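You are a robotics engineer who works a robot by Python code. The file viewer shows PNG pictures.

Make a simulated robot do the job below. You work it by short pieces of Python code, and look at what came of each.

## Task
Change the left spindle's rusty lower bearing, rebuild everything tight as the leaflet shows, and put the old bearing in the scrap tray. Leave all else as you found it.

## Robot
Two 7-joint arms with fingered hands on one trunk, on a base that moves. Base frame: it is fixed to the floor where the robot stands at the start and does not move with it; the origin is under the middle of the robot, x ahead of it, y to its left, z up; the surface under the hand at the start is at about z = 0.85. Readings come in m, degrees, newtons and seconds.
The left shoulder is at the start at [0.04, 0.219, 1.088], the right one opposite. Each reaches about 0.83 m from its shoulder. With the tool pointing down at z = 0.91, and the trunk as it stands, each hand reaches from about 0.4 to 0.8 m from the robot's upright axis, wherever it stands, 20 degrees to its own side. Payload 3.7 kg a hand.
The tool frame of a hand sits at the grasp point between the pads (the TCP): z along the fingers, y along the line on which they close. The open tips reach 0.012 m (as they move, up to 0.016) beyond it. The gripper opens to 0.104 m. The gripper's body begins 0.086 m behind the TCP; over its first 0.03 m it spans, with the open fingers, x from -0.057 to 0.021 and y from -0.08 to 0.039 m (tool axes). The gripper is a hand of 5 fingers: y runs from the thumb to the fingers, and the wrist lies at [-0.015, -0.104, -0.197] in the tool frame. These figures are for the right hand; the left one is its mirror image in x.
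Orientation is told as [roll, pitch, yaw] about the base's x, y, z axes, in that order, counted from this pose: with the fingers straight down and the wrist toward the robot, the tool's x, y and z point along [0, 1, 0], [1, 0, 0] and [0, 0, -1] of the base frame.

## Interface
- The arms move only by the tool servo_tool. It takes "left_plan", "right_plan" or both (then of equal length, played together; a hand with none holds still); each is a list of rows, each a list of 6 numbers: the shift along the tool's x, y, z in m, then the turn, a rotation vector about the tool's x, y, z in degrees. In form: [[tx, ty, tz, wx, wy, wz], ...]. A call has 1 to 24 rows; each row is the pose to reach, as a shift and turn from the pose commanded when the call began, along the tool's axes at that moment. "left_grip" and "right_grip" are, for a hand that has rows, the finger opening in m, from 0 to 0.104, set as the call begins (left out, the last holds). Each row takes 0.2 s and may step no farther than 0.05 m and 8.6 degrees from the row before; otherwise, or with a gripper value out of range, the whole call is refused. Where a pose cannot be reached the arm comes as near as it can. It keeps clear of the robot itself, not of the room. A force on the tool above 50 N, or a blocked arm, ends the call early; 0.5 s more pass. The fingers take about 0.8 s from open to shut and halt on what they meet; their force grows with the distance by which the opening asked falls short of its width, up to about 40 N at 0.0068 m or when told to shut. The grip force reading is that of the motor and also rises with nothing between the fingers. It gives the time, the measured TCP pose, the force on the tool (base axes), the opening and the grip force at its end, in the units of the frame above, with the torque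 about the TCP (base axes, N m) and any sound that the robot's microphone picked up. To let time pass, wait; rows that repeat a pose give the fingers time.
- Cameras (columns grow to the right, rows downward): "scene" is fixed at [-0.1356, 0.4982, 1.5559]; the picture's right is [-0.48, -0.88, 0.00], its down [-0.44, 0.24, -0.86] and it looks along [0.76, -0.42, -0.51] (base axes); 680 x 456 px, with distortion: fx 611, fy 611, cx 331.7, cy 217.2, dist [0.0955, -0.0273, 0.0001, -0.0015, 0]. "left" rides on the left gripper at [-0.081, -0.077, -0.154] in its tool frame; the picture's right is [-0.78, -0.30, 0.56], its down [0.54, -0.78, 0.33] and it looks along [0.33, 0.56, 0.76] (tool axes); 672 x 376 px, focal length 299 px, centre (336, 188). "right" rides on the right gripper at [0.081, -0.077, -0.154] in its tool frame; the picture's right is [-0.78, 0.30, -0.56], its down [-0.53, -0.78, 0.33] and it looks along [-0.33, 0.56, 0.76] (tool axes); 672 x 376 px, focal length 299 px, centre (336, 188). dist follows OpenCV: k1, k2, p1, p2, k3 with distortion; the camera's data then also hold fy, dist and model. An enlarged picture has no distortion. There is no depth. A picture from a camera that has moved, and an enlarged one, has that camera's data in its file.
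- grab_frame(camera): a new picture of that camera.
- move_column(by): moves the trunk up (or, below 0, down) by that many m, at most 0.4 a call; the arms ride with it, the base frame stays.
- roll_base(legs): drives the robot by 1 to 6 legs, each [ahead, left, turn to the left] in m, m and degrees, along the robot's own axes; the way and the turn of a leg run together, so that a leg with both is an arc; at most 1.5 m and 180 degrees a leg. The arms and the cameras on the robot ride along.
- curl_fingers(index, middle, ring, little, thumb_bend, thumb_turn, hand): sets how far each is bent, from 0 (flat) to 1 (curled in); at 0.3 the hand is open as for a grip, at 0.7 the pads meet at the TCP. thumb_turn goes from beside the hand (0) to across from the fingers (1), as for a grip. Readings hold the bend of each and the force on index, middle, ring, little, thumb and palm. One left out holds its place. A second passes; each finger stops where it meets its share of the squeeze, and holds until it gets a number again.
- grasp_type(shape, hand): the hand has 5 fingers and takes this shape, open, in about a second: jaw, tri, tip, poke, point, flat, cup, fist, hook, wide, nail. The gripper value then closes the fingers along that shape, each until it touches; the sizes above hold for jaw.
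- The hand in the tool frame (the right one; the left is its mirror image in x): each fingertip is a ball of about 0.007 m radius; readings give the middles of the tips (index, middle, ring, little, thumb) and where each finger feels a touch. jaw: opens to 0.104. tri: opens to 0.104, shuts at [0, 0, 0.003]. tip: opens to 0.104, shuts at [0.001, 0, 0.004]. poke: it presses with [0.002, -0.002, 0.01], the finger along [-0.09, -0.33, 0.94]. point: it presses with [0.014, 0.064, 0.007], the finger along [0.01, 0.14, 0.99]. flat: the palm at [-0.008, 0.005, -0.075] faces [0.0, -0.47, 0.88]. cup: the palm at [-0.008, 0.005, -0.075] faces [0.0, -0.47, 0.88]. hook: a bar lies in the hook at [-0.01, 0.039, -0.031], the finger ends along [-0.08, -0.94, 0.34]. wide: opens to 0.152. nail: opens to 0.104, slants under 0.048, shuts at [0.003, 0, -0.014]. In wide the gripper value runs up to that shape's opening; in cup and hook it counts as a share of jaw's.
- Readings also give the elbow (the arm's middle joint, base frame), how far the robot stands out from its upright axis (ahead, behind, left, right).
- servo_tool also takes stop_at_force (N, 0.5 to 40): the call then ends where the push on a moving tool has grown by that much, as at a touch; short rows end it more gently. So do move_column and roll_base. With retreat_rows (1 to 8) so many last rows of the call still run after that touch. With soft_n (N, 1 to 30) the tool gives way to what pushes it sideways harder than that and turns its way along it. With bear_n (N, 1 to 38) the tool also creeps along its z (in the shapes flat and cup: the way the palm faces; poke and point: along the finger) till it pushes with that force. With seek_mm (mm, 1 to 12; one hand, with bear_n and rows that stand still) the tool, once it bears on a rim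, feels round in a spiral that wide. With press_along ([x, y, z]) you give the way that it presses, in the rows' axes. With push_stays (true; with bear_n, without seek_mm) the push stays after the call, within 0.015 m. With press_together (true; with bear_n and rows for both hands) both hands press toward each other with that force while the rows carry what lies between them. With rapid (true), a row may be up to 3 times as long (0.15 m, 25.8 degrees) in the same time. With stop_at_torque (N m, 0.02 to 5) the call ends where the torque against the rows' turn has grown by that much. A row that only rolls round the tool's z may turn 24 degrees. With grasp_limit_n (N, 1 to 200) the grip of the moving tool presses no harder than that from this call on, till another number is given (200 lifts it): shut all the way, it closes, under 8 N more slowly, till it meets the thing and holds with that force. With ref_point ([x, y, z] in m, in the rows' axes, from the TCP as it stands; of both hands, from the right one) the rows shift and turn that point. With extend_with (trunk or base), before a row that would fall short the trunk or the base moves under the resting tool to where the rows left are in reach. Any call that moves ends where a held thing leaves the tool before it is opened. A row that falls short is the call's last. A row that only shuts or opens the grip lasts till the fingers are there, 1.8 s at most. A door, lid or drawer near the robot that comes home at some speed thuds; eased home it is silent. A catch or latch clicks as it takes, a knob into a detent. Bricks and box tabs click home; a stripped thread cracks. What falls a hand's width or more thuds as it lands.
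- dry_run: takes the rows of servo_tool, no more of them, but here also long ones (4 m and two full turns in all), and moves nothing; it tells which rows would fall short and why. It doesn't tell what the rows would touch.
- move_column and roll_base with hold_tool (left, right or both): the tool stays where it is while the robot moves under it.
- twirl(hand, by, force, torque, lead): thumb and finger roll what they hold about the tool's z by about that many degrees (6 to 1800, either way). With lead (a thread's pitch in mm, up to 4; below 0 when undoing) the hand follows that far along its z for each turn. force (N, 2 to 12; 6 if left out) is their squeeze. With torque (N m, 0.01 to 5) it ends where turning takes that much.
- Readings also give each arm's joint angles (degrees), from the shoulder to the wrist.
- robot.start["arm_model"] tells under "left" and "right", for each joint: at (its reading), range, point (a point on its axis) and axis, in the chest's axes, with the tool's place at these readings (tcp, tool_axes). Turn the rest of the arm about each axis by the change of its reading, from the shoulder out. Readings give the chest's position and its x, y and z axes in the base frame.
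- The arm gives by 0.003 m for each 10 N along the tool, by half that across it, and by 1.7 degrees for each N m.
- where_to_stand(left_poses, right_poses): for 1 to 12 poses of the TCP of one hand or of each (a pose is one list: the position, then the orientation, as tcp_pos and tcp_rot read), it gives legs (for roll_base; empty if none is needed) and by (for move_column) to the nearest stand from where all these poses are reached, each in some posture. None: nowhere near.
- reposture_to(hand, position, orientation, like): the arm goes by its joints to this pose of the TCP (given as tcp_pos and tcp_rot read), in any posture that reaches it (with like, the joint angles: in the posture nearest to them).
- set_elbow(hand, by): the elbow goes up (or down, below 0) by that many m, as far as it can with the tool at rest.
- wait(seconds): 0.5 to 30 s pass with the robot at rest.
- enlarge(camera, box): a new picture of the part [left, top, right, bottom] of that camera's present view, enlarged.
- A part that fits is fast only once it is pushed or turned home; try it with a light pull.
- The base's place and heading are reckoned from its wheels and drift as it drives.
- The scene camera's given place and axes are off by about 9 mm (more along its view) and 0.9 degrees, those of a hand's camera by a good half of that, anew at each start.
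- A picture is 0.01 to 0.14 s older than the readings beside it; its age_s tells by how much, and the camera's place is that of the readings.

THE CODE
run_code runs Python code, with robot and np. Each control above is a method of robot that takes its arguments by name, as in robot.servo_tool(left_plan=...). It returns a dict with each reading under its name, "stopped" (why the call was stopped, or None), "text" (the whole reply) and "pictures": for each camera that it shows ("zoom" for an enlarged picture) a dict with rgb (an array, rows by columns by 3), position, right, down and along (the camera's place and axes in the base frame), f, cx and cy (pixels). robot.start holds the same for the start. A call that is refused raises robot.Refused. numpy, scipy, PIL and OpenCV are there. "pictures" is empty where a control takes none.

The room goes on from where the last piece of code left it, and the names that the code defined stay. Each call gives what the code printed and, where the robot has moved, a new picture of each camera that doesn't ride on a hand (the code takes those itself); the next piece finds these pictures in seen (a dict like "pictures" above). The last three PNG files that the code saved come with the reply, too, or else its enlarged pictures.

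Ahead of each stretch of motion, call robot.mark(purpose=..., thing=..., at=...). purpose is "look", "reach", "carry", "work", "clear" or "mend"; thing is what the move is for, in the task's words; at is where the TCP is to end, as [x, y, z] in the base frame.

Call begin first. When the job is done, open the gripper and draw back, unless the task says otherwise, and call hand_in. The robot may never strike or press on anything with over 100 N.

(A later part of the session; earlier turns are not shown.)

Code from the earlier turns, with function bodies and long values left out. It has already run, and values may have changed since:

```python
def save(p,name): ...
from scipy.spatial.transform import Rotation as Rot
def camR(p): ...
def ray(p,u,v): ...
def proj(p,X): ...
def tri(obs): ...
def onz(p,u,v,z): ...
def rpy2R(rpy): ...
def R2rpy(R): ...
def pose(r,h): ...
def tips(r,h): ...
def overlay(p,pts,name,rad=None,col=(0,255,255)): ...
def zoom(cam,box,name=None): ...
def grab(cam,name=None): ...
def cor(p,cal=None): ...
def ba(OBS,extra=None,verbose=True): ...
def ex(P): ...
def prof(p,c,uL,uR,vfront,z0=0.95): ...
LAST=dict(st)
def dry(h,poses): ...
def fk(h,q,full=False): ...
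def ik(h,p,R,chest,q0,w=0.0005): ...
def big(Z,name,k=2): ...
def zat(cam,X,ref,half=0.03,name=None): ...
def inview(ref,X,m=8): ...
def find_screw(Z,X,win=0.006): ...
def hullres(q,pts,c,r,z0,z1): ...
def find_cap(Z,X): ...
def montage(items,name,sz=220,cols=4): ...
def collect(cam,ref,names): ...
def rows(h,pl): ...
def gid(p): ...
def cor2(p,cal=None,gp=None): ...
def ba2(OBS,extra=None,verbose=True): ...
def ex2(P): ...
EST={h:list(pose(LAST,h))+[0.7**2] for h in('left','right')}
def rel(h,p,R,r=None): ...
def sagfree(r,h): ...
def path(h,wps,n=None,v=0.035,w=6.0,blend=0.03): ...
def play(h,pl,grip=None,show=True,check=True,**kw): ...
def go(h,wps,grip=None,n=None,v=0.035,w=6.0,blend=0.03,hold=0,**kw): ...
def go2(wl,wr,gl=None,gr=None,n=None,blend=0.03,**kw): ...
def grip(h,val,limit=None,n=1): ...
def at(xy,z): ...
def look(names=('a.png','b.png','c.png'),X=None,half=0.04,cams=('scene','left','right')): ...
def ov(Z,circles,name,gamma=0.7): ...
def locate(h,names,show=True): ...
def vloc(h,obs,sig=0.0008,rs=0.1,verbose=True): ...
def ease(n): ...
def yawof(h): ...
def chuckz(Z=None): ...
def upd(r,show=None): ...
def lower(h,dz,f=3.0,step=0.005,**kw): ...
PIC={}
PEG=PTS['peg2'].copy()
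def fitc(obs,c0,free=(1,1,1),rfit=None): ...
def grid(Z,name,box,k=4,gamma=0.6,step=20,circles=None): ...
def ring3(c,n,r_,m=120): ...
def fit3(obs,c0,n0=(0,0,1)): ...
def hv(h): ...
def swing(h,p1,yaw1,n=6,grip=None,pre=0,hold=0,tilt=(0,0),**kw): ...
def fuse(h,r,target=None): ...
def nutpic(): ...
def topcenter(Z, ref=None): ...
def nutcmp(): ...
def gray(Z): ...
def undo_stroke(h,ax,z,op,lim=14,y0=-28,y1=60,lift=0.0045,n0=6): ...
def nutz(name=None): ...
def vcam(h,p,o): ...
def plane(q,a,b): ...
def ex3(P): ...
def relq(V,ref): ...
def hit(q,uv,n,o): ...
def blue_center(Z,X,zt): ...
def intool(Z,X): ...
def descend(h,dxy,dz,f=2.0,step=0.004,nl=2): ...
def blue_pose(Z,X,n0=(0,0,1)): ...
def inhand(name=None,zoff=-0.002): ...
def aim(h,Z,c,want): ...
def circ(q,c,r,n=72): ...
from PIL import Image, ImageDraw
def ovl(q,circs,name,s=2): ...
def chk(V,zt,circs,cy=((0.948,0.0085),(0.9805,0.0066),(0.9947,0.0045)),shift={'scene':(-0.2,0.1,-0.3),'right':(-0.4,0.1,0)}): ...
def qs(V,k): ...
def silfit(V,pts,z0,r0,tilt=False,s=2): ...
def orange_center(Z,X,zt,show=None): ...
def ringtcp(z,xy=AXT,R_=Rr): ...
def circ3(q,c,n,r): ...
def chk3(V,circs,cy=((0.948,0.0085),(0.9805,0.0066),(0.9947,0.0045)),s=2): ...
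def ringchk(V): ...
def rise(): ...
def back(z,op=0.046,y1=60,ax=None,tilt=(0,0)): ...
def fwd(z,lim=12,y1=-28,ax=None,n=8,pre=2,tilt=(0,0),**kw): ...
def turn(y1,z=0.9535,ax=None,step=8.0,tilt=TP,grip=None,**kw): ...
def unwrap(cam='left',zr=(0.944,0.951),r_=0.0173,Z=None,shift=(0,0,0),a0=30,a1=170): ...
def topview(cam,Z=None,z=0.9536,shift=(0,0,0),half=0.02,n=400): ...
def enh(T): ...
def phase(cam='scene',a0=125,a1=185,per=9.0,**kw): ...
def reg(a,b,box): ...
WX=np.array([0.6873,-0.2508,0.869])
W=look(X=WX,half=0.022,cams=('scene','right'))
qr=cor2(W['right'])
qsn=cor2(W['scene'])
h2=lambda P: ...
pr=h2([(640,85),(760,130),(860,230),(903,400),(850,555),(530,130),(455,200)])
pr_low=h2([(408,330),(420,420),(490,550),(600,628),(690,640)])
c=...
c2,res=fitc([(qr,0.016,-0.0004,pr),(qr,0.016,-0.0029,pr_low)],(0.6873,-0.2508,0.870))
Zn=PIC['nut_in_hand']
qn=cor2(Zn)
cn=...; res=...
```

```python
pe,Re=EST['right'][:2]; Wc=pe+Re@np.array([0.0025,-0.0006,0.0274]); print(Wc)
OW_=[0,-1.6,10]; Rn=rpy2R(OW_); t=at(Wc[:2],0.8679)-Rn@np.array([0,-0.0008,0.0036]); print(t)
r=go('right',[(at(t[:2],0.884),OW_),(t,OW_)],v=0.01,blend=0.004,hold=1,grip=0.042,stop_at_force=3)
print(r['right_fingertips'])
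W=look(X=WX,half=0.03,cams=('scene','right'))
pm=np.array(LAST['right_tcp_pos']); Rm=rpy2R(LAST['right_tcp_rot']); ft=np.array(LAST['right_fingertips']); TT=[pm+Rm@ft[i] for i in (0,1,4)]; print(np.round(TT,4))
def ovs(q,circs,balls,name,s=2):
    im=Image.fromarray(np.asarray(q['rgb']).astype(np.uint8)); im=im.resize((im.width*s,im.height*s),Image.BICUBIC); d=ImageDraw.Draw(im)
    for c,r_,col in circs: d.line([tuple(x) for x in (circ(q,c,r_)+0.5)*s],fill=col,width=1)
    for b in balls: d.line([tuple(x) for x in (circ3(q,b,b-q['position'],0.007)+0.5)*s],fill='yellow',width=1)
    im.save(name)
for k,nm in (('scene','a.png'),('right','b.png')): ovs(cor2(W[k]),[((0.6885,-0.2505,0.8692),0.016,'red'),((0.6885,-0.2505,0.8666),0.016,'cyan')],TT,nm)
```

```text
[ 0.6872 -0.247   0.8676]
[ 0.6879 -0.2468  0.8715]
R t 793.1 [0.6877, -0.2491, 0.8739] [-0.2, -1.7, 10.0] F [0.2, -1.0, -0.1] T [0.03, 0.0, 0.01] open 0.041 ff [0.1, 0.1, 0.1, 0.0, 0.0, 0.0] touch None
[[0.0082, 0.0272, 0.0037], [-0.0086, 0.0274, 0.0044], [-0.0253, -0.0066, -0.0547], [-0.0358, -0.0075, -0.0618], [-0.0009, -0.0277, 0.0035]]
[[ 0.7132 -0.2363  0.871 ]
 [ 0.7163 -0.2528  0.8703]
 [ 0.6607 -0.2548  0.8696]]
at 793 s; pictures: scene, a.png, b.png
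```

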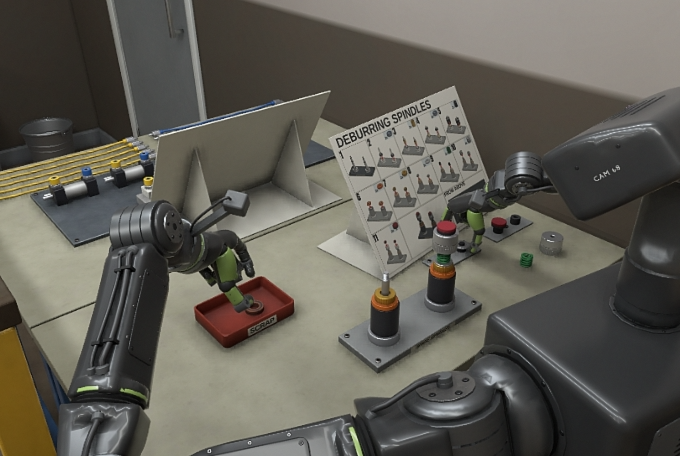

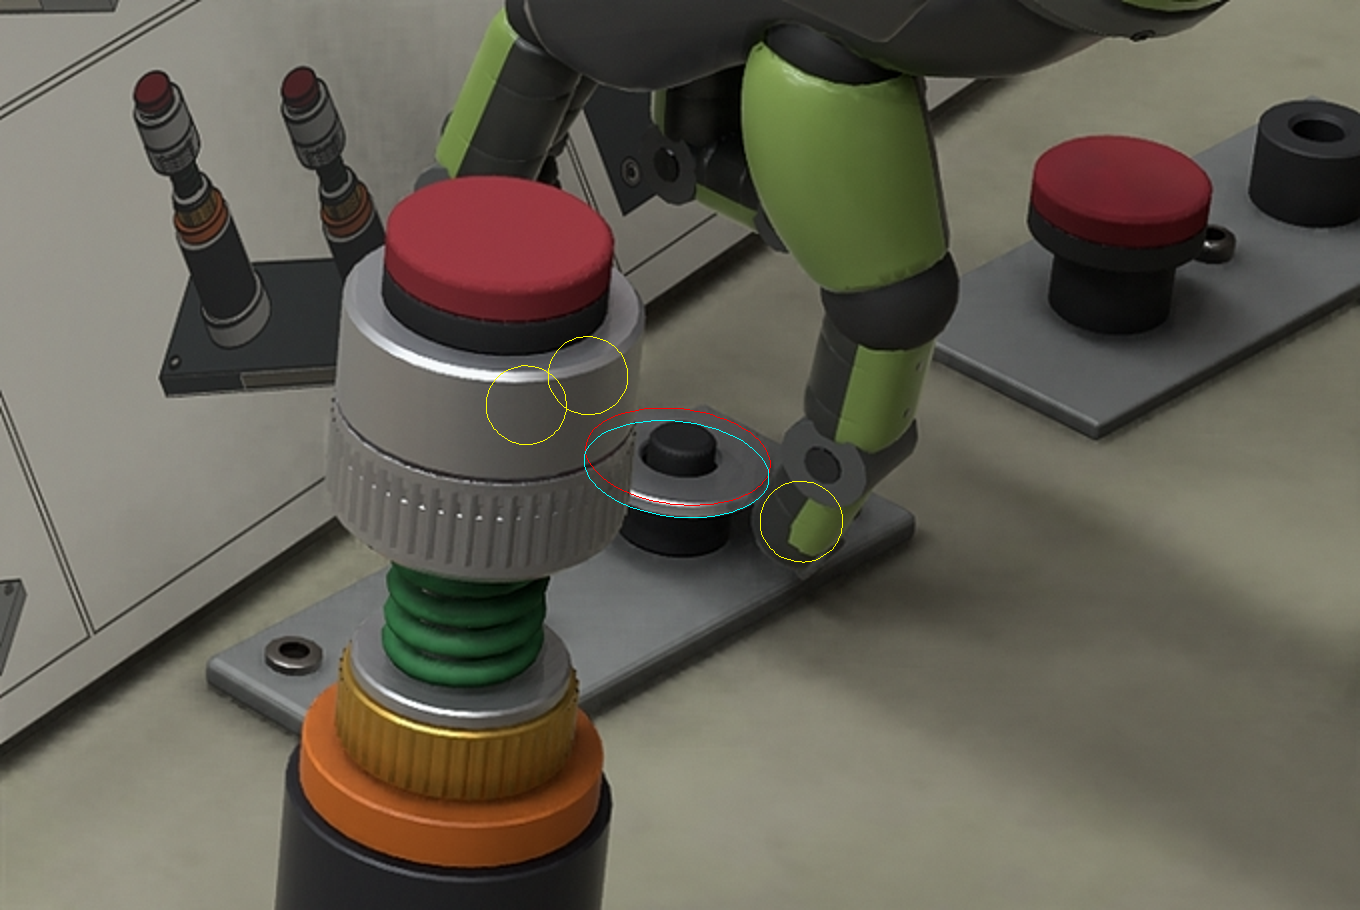

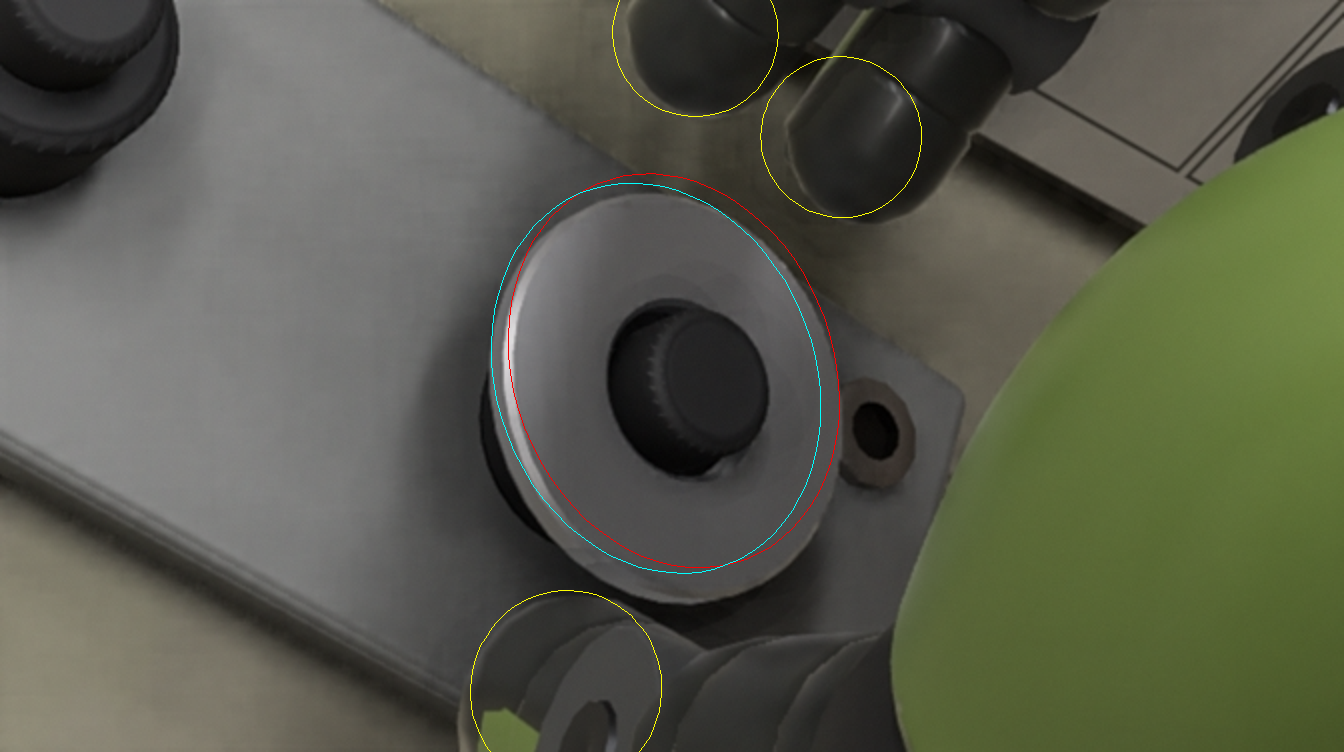

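```python
Wt=np.array([0.6885,-0.2505,0.8692])
Q=relq(W,{'scene':((679/2-.5,457/2-.5),Wt),'right':((675/2-.5,394/2-.5),Wt)})
X,e=tri([(Q['scene'],795/2-.5,524/2-.5),(Q['right'],555/2-.5,694/2-.5)]); print(X,e,X-TT[2], EST['right'][0])
```

```text
scene shift [0.2 0.1 0.1]
right shift [1.9 1.1 0.8]
[ 0.6623 -0.2541  0.8687] [0.0004, 0.0004] [ 0.0016  0.0007 -0.0009] [ 0.6879 -0.2471  0.8718]
at 793 s; pictures: none, as the robot has not moved
```

```python
p=EST['right'][0].copy(); Rk=EST['right'][1].copy()
r=play('right',[(p+[-0.0002,-0.0003,-0.0017],Rk)]*2)
r=grip('right',0.0,limit=7,n=2); print(r['right_fingertips'])
W=look(X=WX,half=0.03,cams=('scene','right'))
```

```text
R t 793.5 [0.6881, -0.2484, 0.8712] [-0.2, -1.7, 10.0] F [0.6, -0.7, -0.1] T [0.03, 0.02, -0.02] open 0.041 ff [0.0, 0.0, 0.0, 0.0, 0.0, 0.1] touch None
R t 795.2 [0.6885, -0.2483, 0.871] [-0.2, -1.7, 10.0] F [0.0, -0.17, 0.07] T [-0.02, 0.03, -0.01] open 0.0206 ff [2.2, 2.0, 0.1, 0.0, 2.6, 0.0] touch [[0.0054, 0.0112, 0.0018], [-0.0061, 0.0096, 0.0015], None, None, [0.0009, -0.0133, 0.0038]]
  tips [0.0099, 0.0156, 0.0037] [0.0008, -0.0195, 0.0022]
[[0.0099, 0.0156, 0.0037], [-0.0081, 0.0141, 0.0027], [-0.0247, -0.0067, -0.0592], [-0.0361, -0.0084, -0.0652], [0.0008, -0.0195, 0.0022]]
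at 795 s; pictures: scene, a.png, b.png
```

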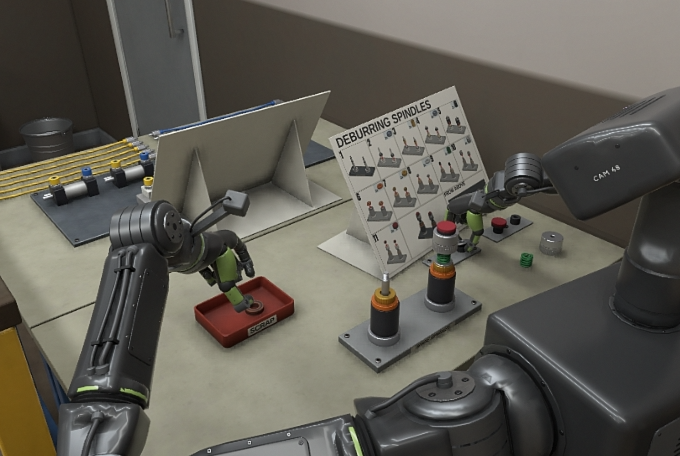

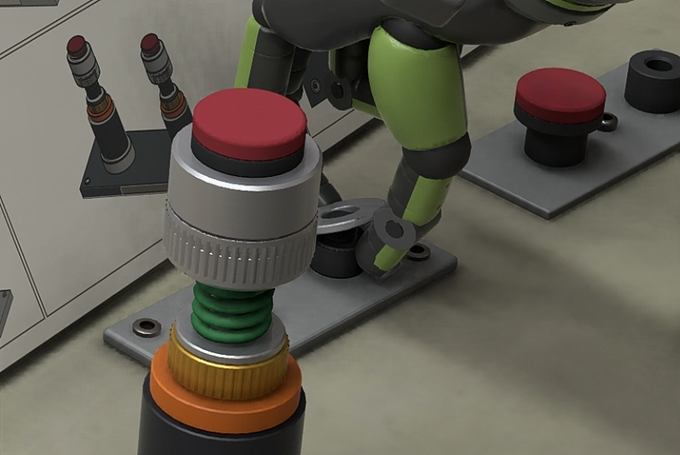

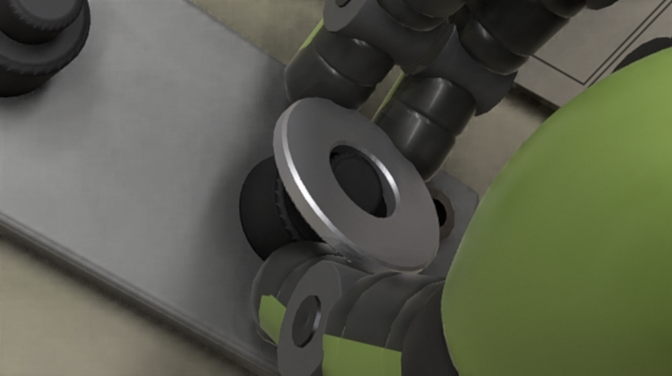

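```python
W=look(X=np.array([0.688,-0.252,0.873]),half=0.02,cams=('scene','right','left'))
for k,nm in zip(W,('a.png','b.png','c.png')):
    im=np.asarray(W[k]['rgb']).astype(np.float32); im=255*(im/255)**0.7
    Image.fromarray(im.astype(np.uint8)).resize((im.shape[1]*2,im.shape[0]*2),Image.BICUBIC).save(nm)
```

```text
at 795 s; pictures: a.png, b.png, c.png
```

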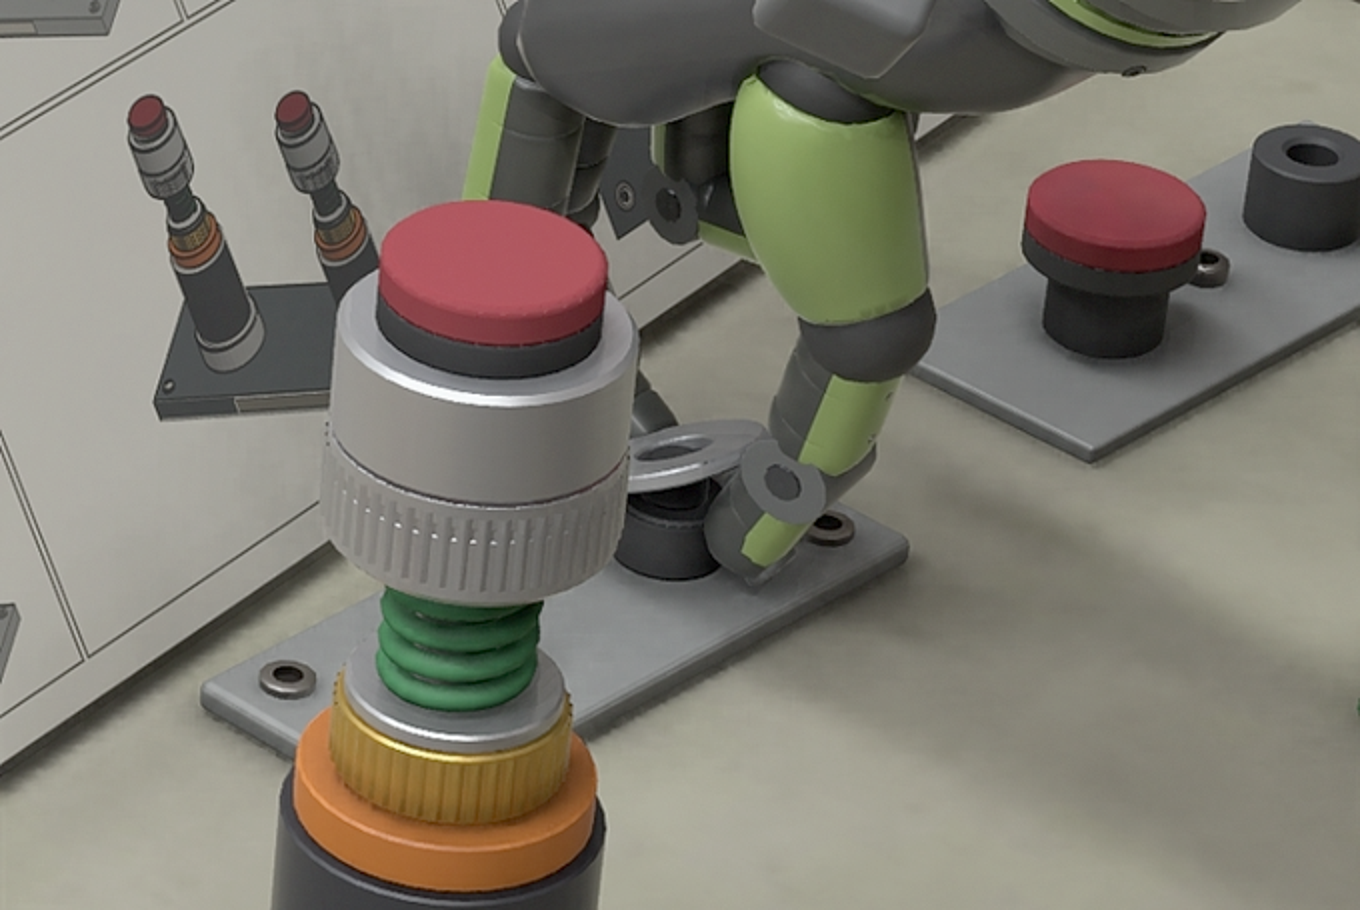

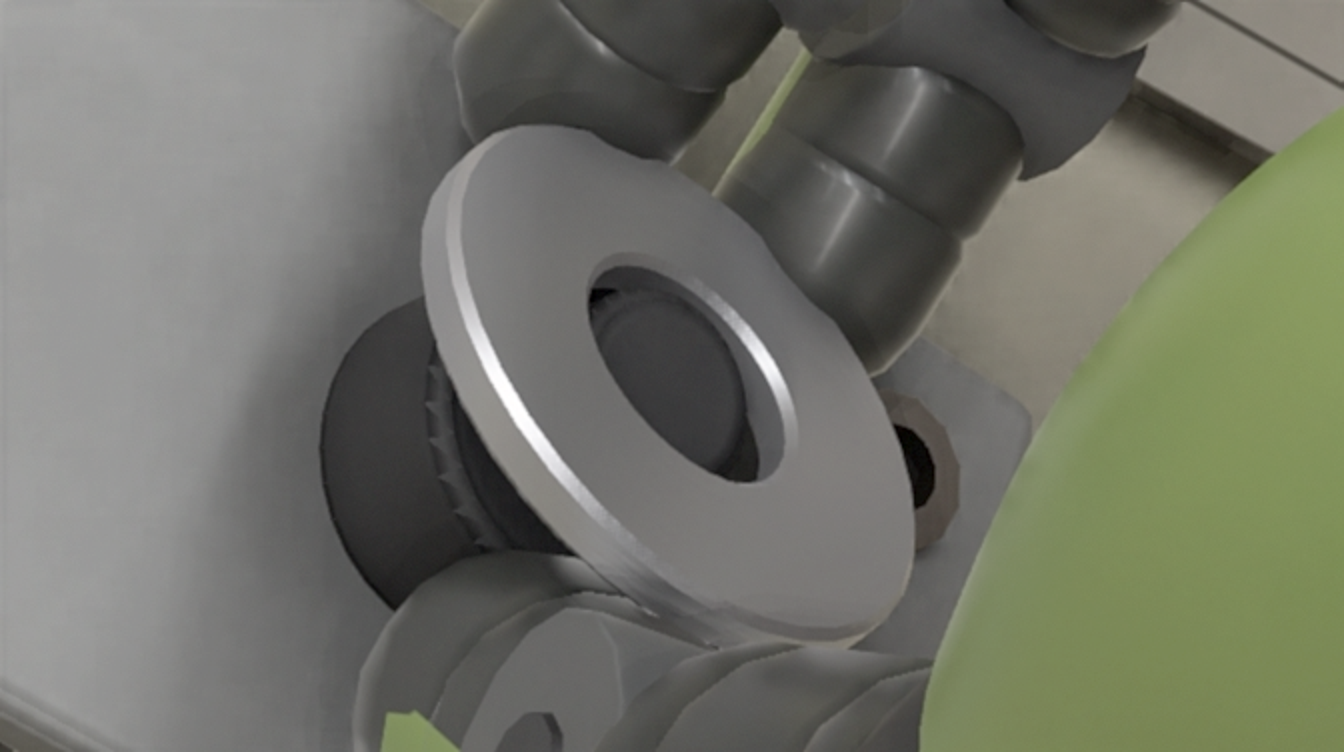

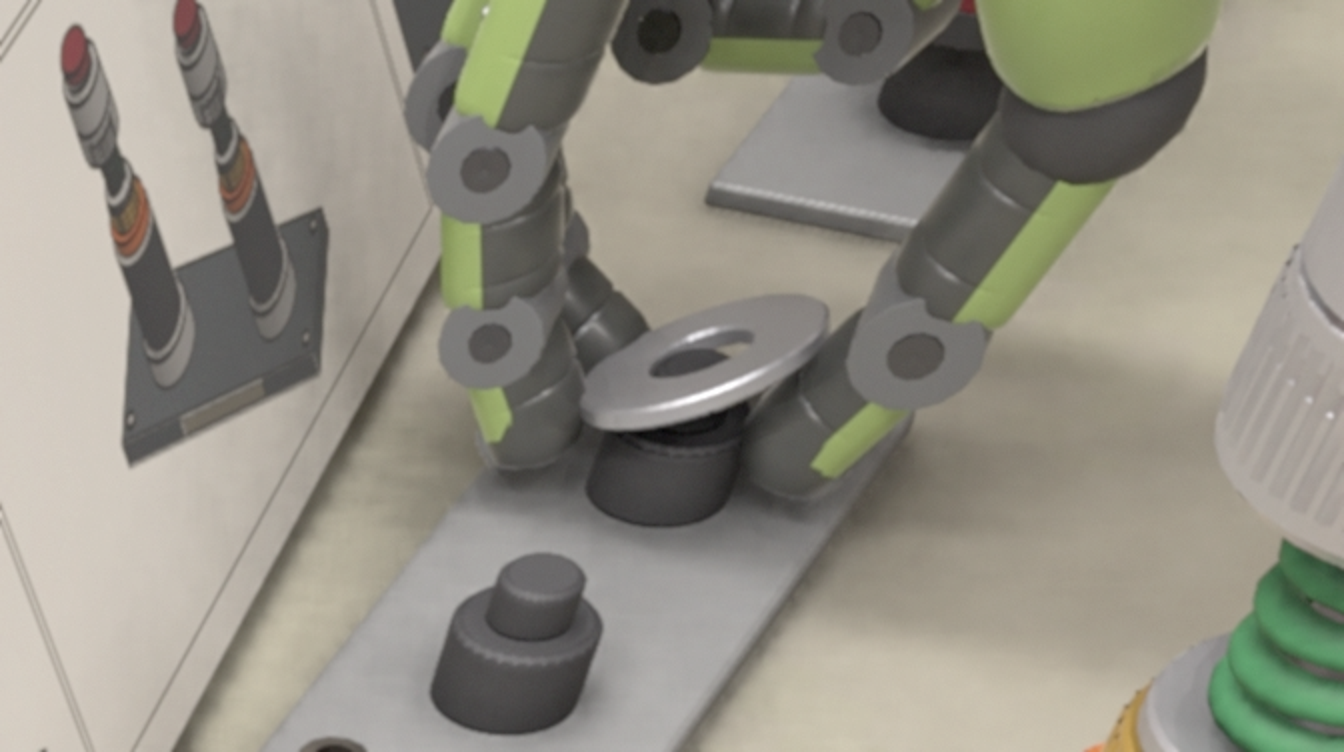

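```python
robot.mark(purpose='mend',thing='grip on the steel washer',at=[0.685,-0.2485,0.872])
p=EST['right'][0].copy(); Rk=EST['right'][1].copy(); ty=Rk[:,1].copy(); ty[2]=0
t=p-0.0034*ty+[0,0,0.001]
r=play('right',[(p,Rk),(p+(t-p)*0.3,Rk),(p+(t-p)*0.7,Rk),(t,Rk),(t,Rk)],grip=0.04); print(r['right_fingertips'],EST['right'][0])
def look2(X,half,cams,gam=0.8):
    W=look(X=X,half=half,cams=cams)
    for k,nm in zip(W,('a.png','b.png','c.png')):
        im=np.asarray(W[k]['rgb']).astype(np.float32); im=255*(im/255)**gam
        Image.fromarray(im.astype(np.uint8)).resize((im.shape[1]*2,im.shape[0]*2),Image.BICUBIC).save(nm)
    return W
W=look2(np.array([0.688,-0.250,0.870]),0.026,('right','left'))
```

```text
R t 797.1 [0.6857, -0.2482, 0.8717] [-0.2, -1.7, 10.0] F [0.2, 0.2, 0.0] T [0.04, -0.01, -0.02] open 0.0403 ff [0.0, 0.0, 0.0, 0.0, 0.0, 0.1] touch None
[[0.0096, 0.0273, 0.0046], [-0.009, 0.0269, 0.0037], [-0.0248, -0.0075, -0.0552], [-0.0367, -0.0086, -0.0618], [0.0005, -0.0274, 0.0034]] [ 0.6845 -0.2481  0.8712]
at 797 s; pictures: scene, a.png, b.png
```

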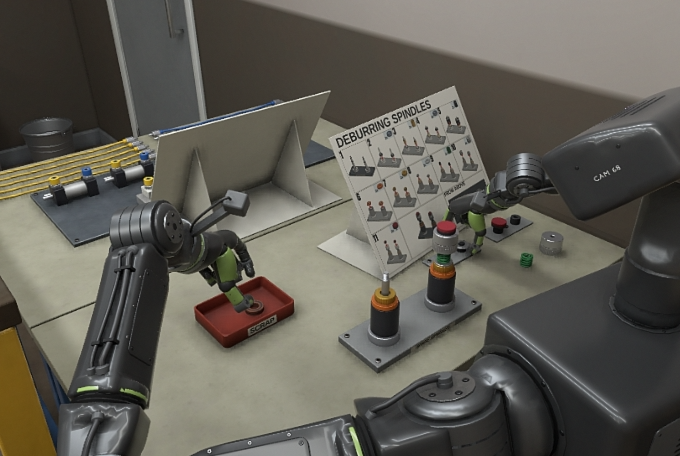

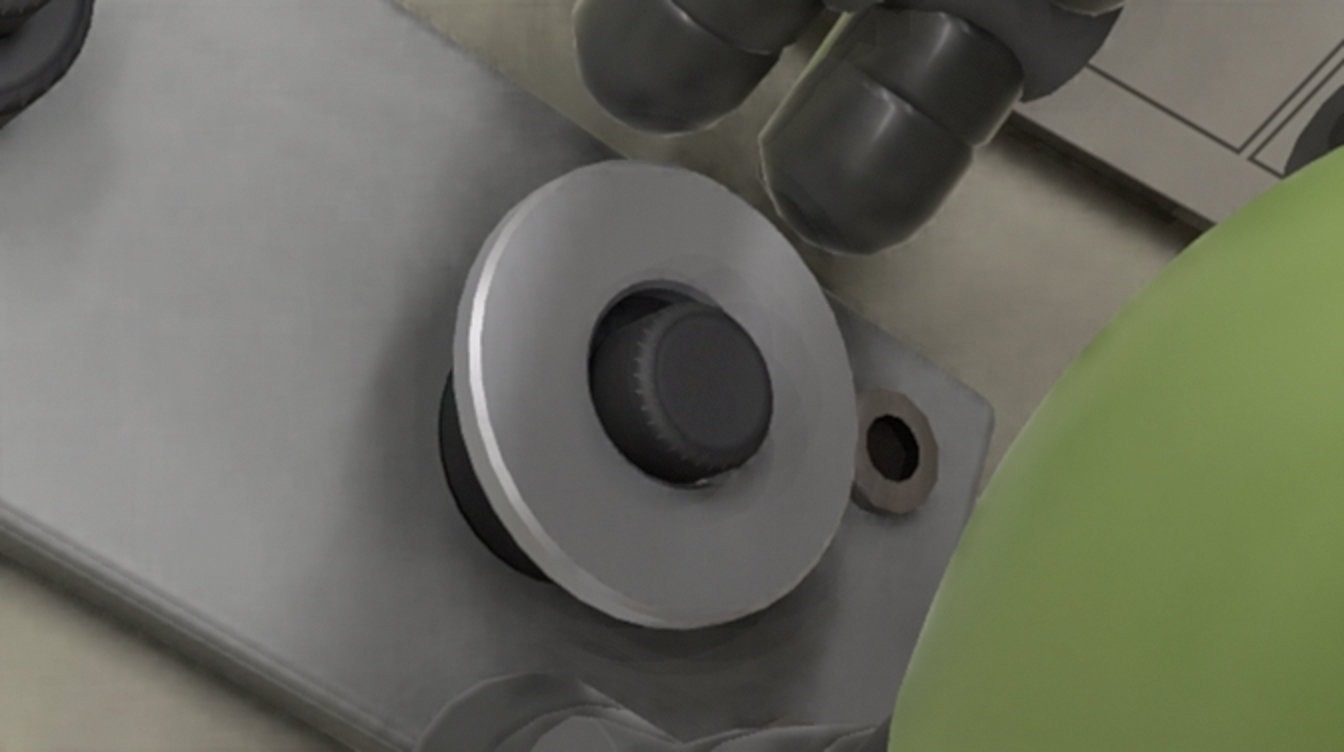

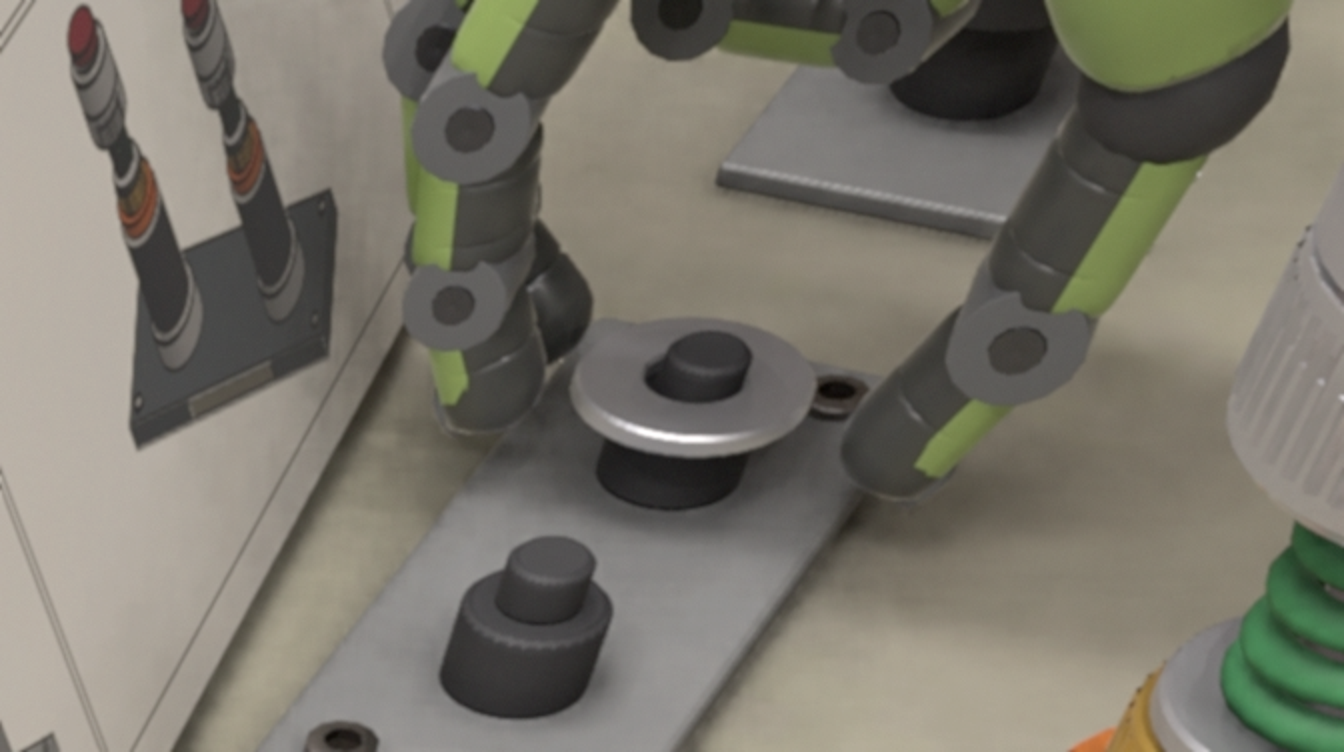

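```python
Wm=np.array([0.6885,-0.2505,0.8678]); f2=lambda u,v:(u/2-.5,v/2-.5)
Q=relq(W,{'left':(f2(694,388),Wm),'right':(f2(655,394),Wm)})
Rk=EST['right'][1]; B={}
for nm,a,b in (('index',(490,377),(668,41)),('middle',(541,308),(857,162)),('thumb',(896,443),(520,785))):
    X,e=tri([(Q['left'],*f2(*a)),(Q['right'],*f2(*b))]); B[nm]=X; d=X-Wm; print(nm,np.round(d*1000,1),'r',round(np.hypot(*d[:2])*1000,1),'tool',np.round(Rk.T@d*1000,1),e)
X,e=tri([(Q['left'],*f2(710,351)),(Q['right'],*f2(708,380))]); print('peg top',np.round((X-Wm)*1000,1),np.round(Rk.T@(X-Wm)*1000,1),e)
for k,nm in (('right','a.png'),('left','b.png')): ovs(Q[k],[(Wm+[0,0,0.0012],0.016,'red'),(Wm-[0,0,0.0012],0.016,'cyan')],list(B.values()),nm)
```

```text
left shift [ 3.6  1.6 -0.4]
right shift [ 0.7 -0.   0.5]
index [24.7 12.6 -0.4] r 27.7 tool [ 8.1 26.5  1.1] [0.0002, 0.0002]
middle [27.8 -5.2  0.7] r 28.2 tool [-9.9 26.5  0.1] [0.0002, 0.0002]
thumb [-28.2  -5.6  -1.8] r 28.8 tool [ -0.6 -28.8   1. ] [0.0, 0.0]
peg top [-0.  -0.7  5.4] [-0.7  0.  -5.4] [0.0001, 0.0001]
at 797 s; pictures: a.png, b.png
```

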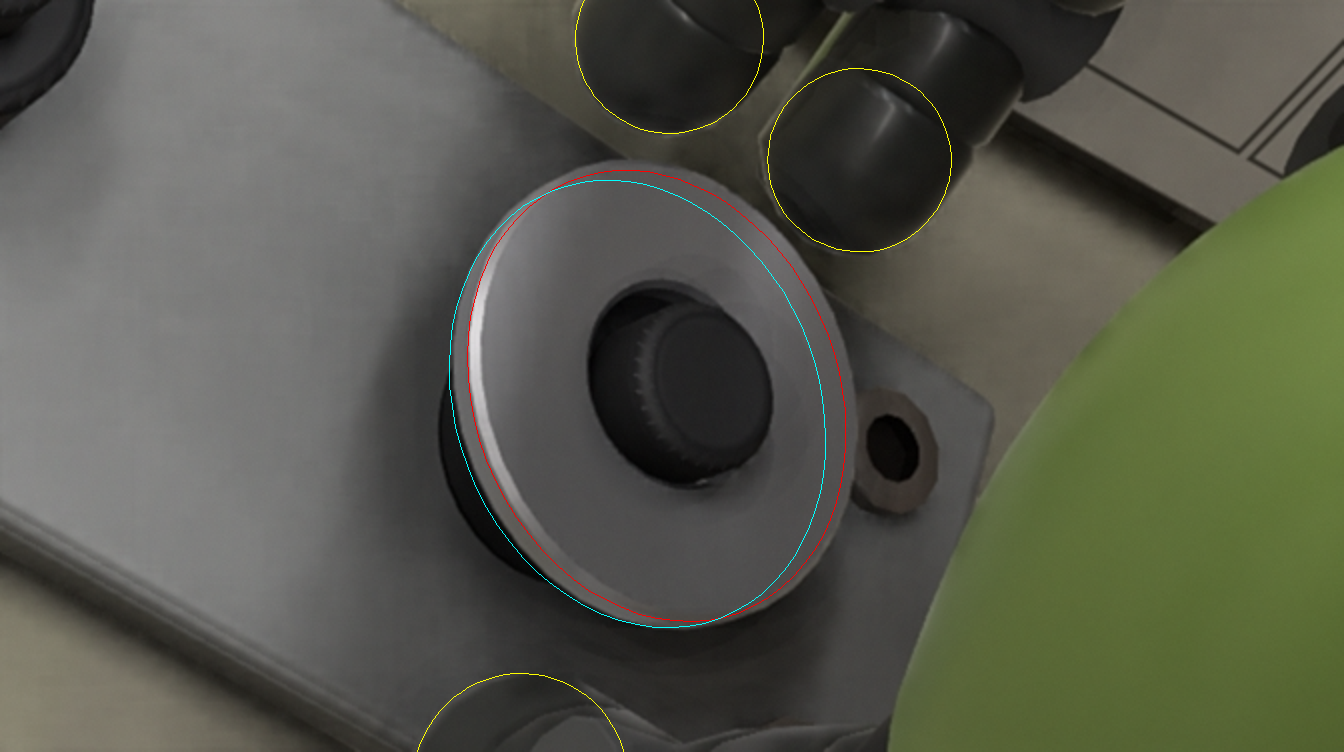

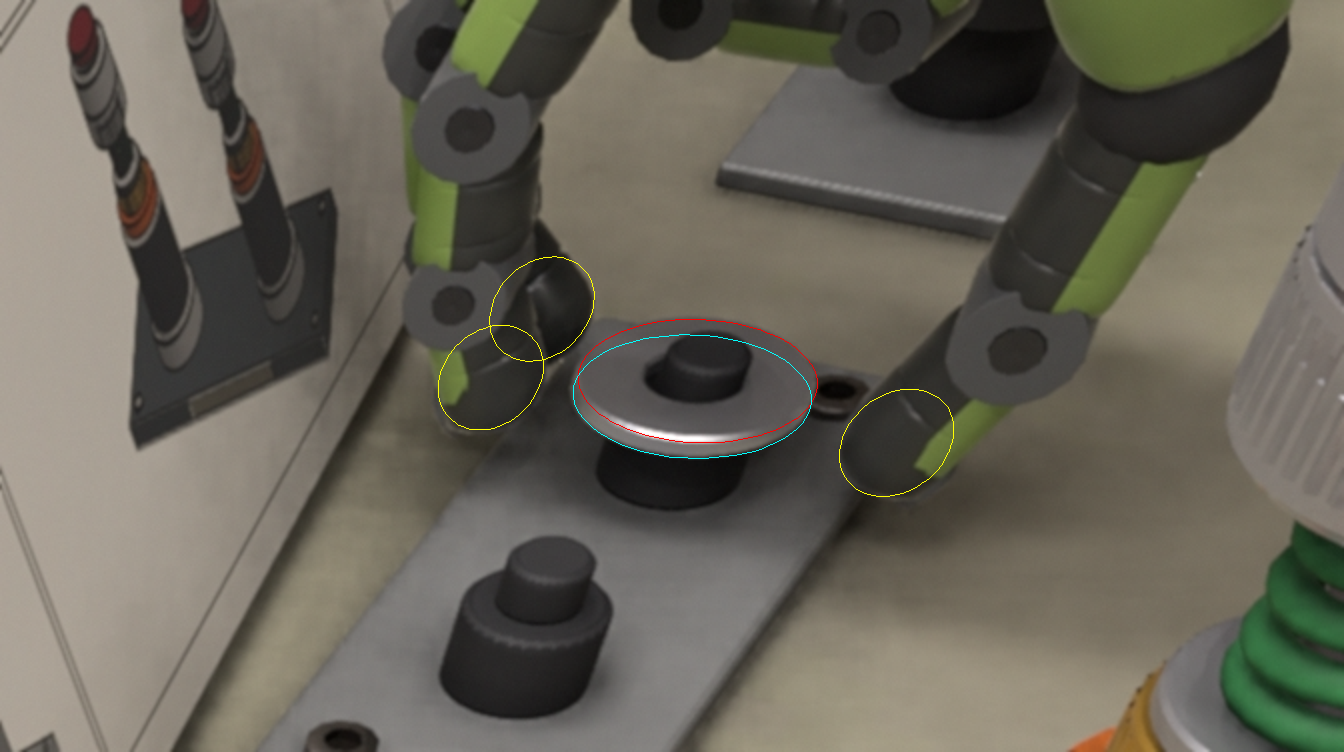

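```python
p=EST['right'][0].copy(); Rk=EST['right'][1].copy()
Rn=Rot.from_rotvec(np.radians(1.5)*np.array([-np.sin(np.radians(10)),np.cos(np.radians(10)),0])).as_matrix()@Rk; print(R2rpy(Rn))
t=p+[0.0002,0,0.0006]
r=play('right',[(t,Rn)]*2,grip=0.033); print(r['right_fingertips'])
W=look2(np.array([0.688,-0.250,0.870]),0.026,('right','left'))
```

```text
[-0.0567 -0.1283 10.    ]
R t 798.0 [0.6836, -0.248, 0.873] [0.0, 0.0, 10.0] F [-0.2, 0.1, 0.4] T [0.0, 0.04, -0.02] open 0.0326 ff [0.2, 0.0, 0.1, 0.0, 0.3, 0.0] touch None
[[0.0088, 0.0217, 0.0042], [-0.0089, 0.0242, 0.0047], [-0.0247, -0.0066, -0.0564], [-0.0362, -0.0079, -0.0633], [-0.0003, -0.0218, 0.0016]]
at 798 s; pictures: scene, a.png, b.png
```

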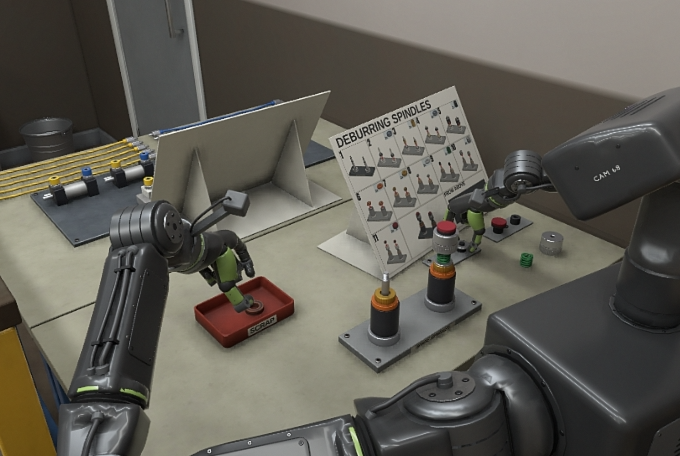

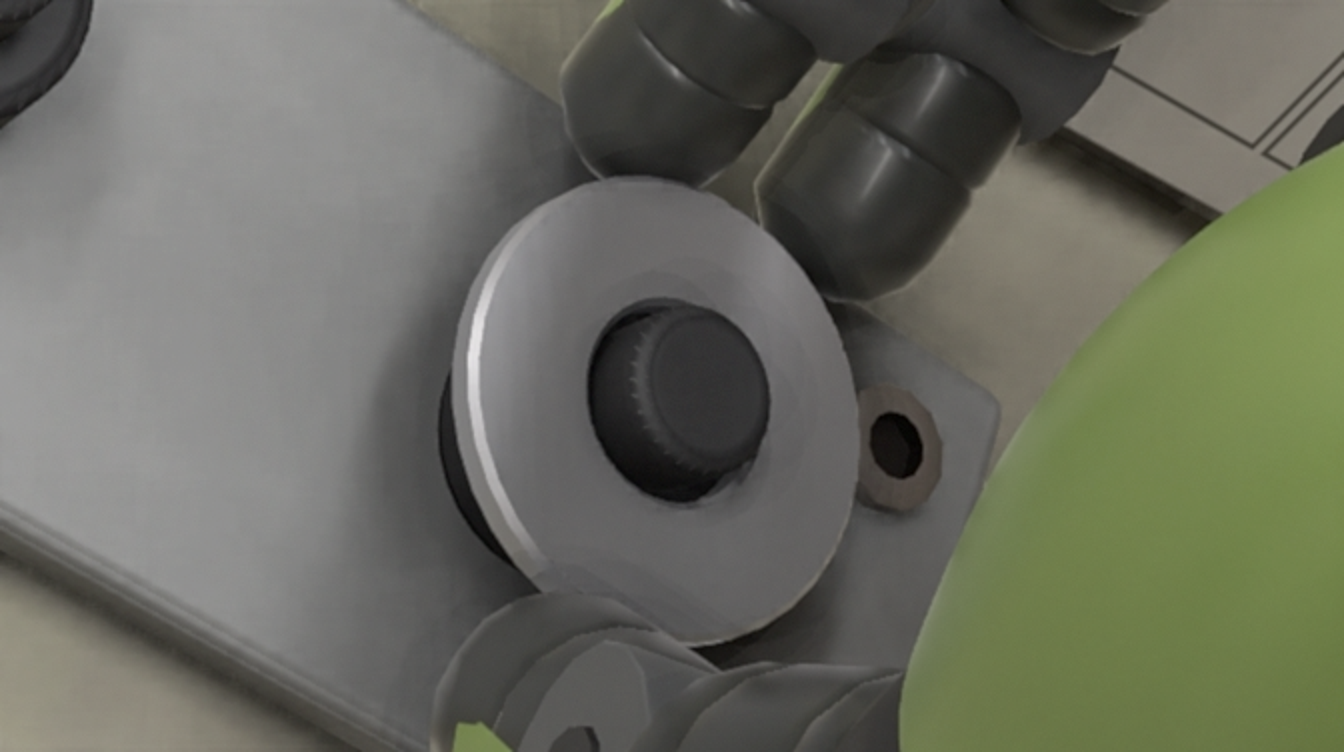

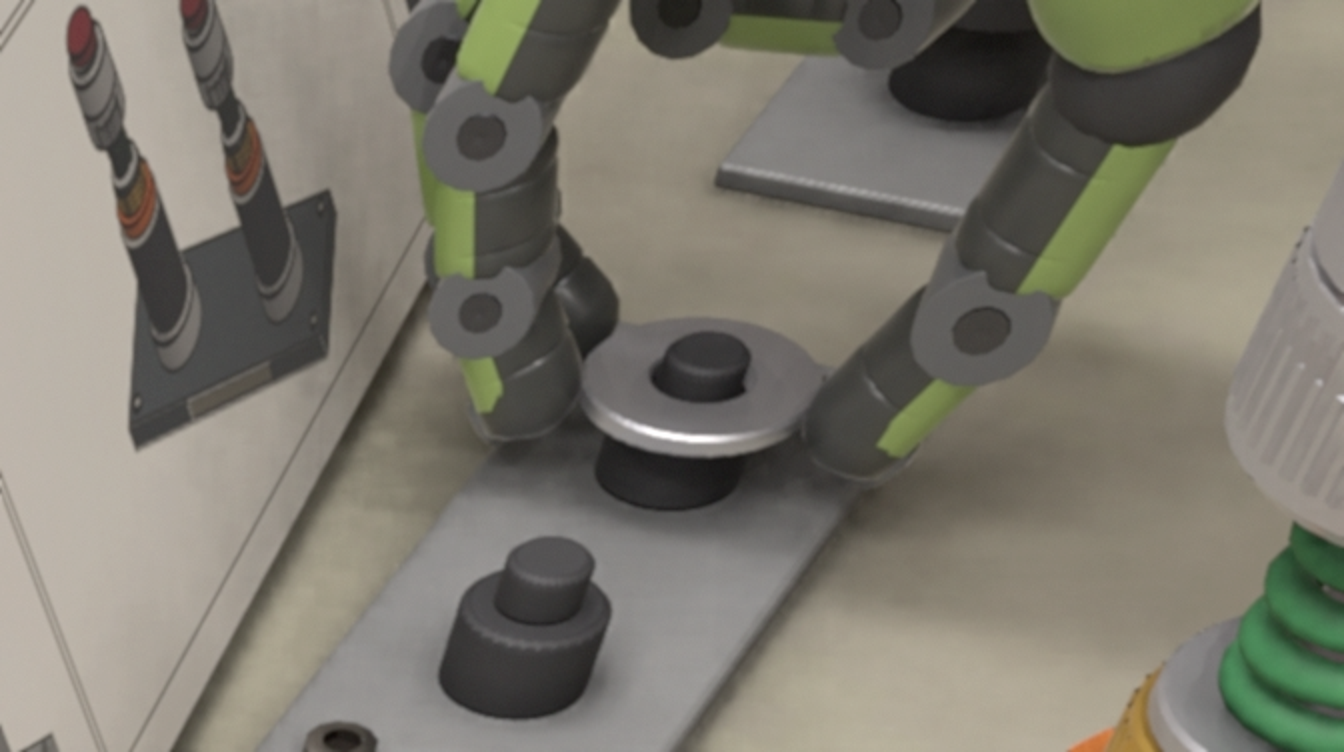

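```python
Q=relq(W,{'left':(f2(702,388),Wm),'right':(f2(654,411),Wm)})
Rk=EST['right'][1]; B={}
for nm,a,b in (('index',(527,385),(663,100)),('middle',(567,312),(858,208)),('thumb',(860,422),(543,703))):
    X,e=tri([(Q['left'],*f2(*a)),(Q['right'],*f2(*b))]); B[nm]=X; d=X-Wm; print(nm,np.round(d*1000,1),'r',round(np.hypot(*d[:2])*1000,1),e)
for k,nm in (('right','a.png'),('left','b.png')): ovs(Q[k],[(Wm+[0,0,0.0012],0.016,'red'),(Wm-[0,0,0.0012],0.016,'cyan')],list(B.values()),nm)
```

```text
left shift [ 4.8  2.1 -0.5]
right shift [1.8 0.9 0.7]
index [20.8 11.3 -0.7] r 23.6 [0.0001, 0.0001]
middle [25.3 -6.2  0.4] r 26.0 [0.0002, 0.0002]
thumb [-22.3  -3.2   0.5] r 22.5 [0.0002, 0.0002]
at 798 s; pictures: a.png, b.png
```

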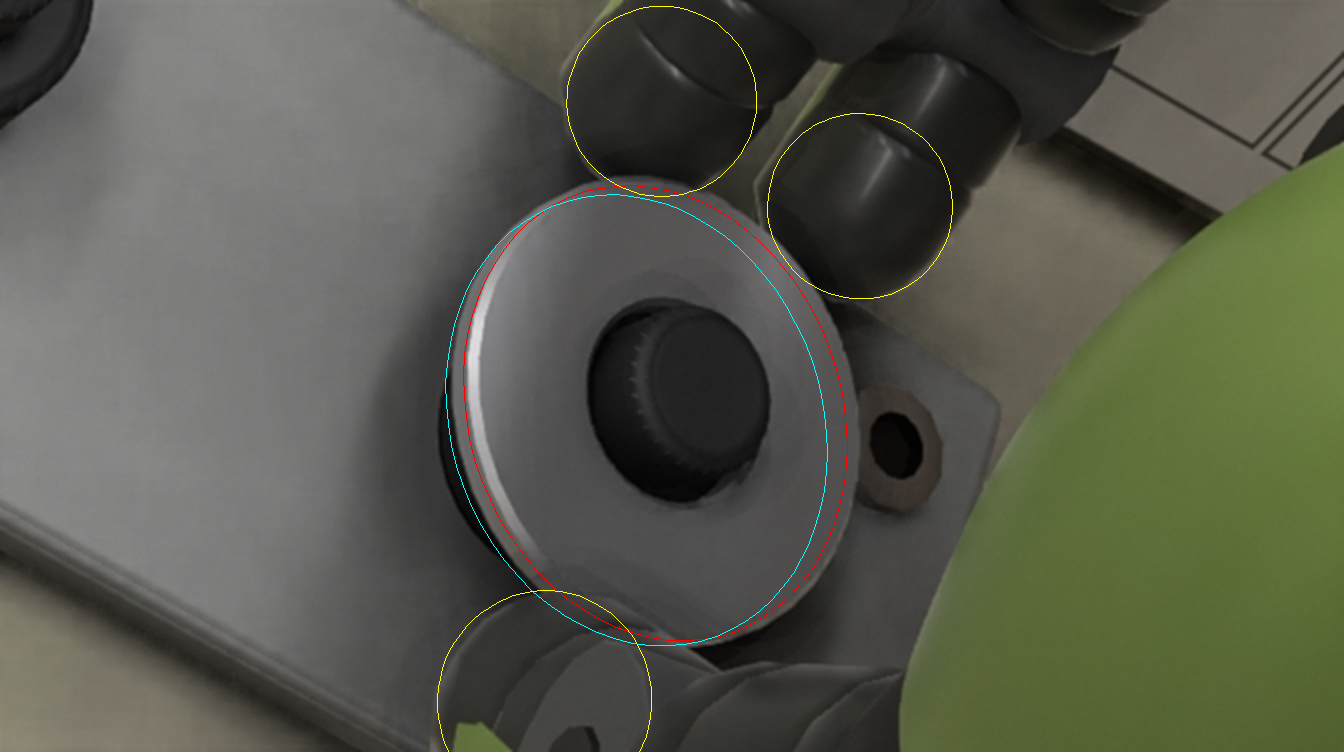

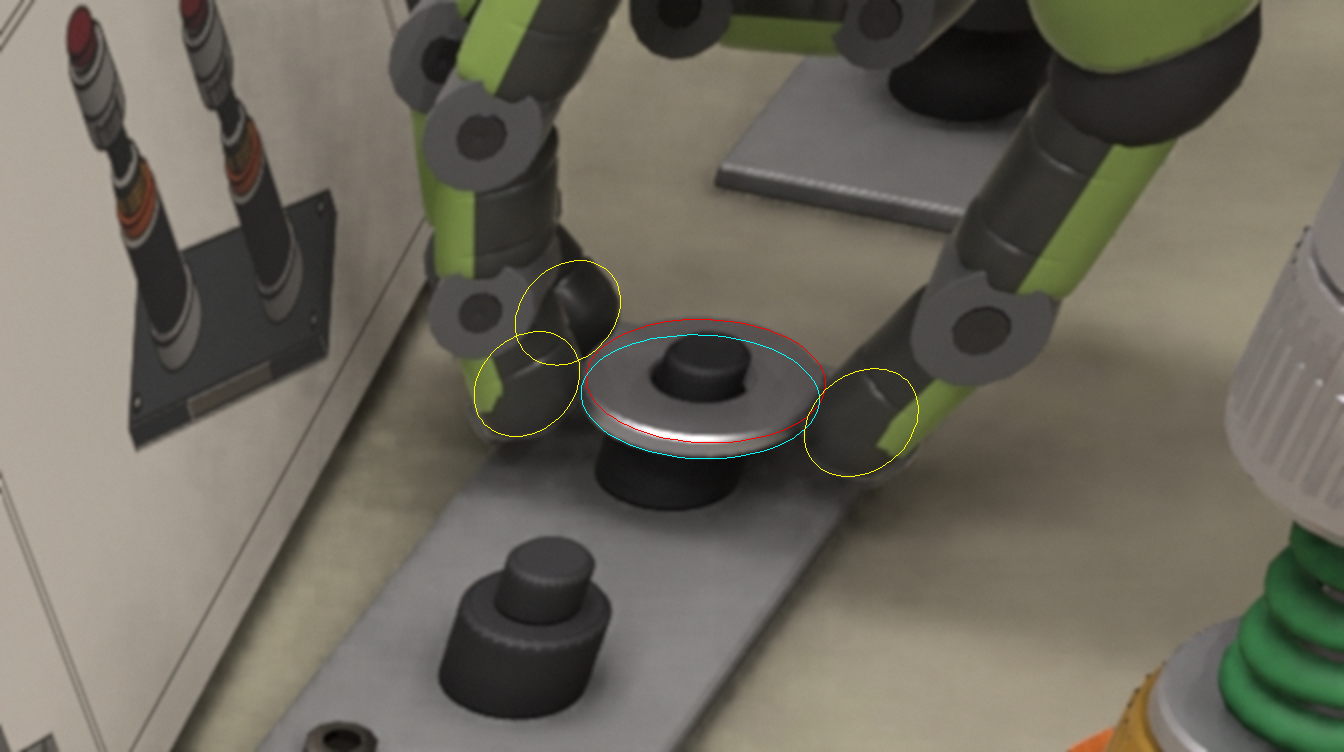

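```python
r=grip('right',0.029,limit=6,n=3); print(r['right_fingertips'])
W=look2(np.array([0.688,-0.250,0.870]),0.026,('right','left'))
```

```text
R t 799.1 [0.6836, -0.248, 0.8728] [0.0, 0.0, 10.0] F [-0.16, 0.2, 0.14] T [0.0, -0.01, 0.0] open 0.028 ff [1.0, 0.9, 0.0, 0.1, 1.9, 0.0] touch [[0.0067, 0.0163, 0.0047], [-0.0055, 0.0162, 0.004], None, None, [0.0006, -0.0132, 0.0032]]
  tips [0.0086, 0.0204, 0.0044] [0.0004, -0.0197, 0.0032]
[[0.0086, 0.0204, 0.0044], [-0.0087, 0.0216, 0.0044], [-0.0251, -0.0063, -0.0595], [-0.0352, -0.0064, -0.0664], [0.0004, -0.0197, 0.0032]]
at 799 s; pictures: scene, a.png, b.png
```

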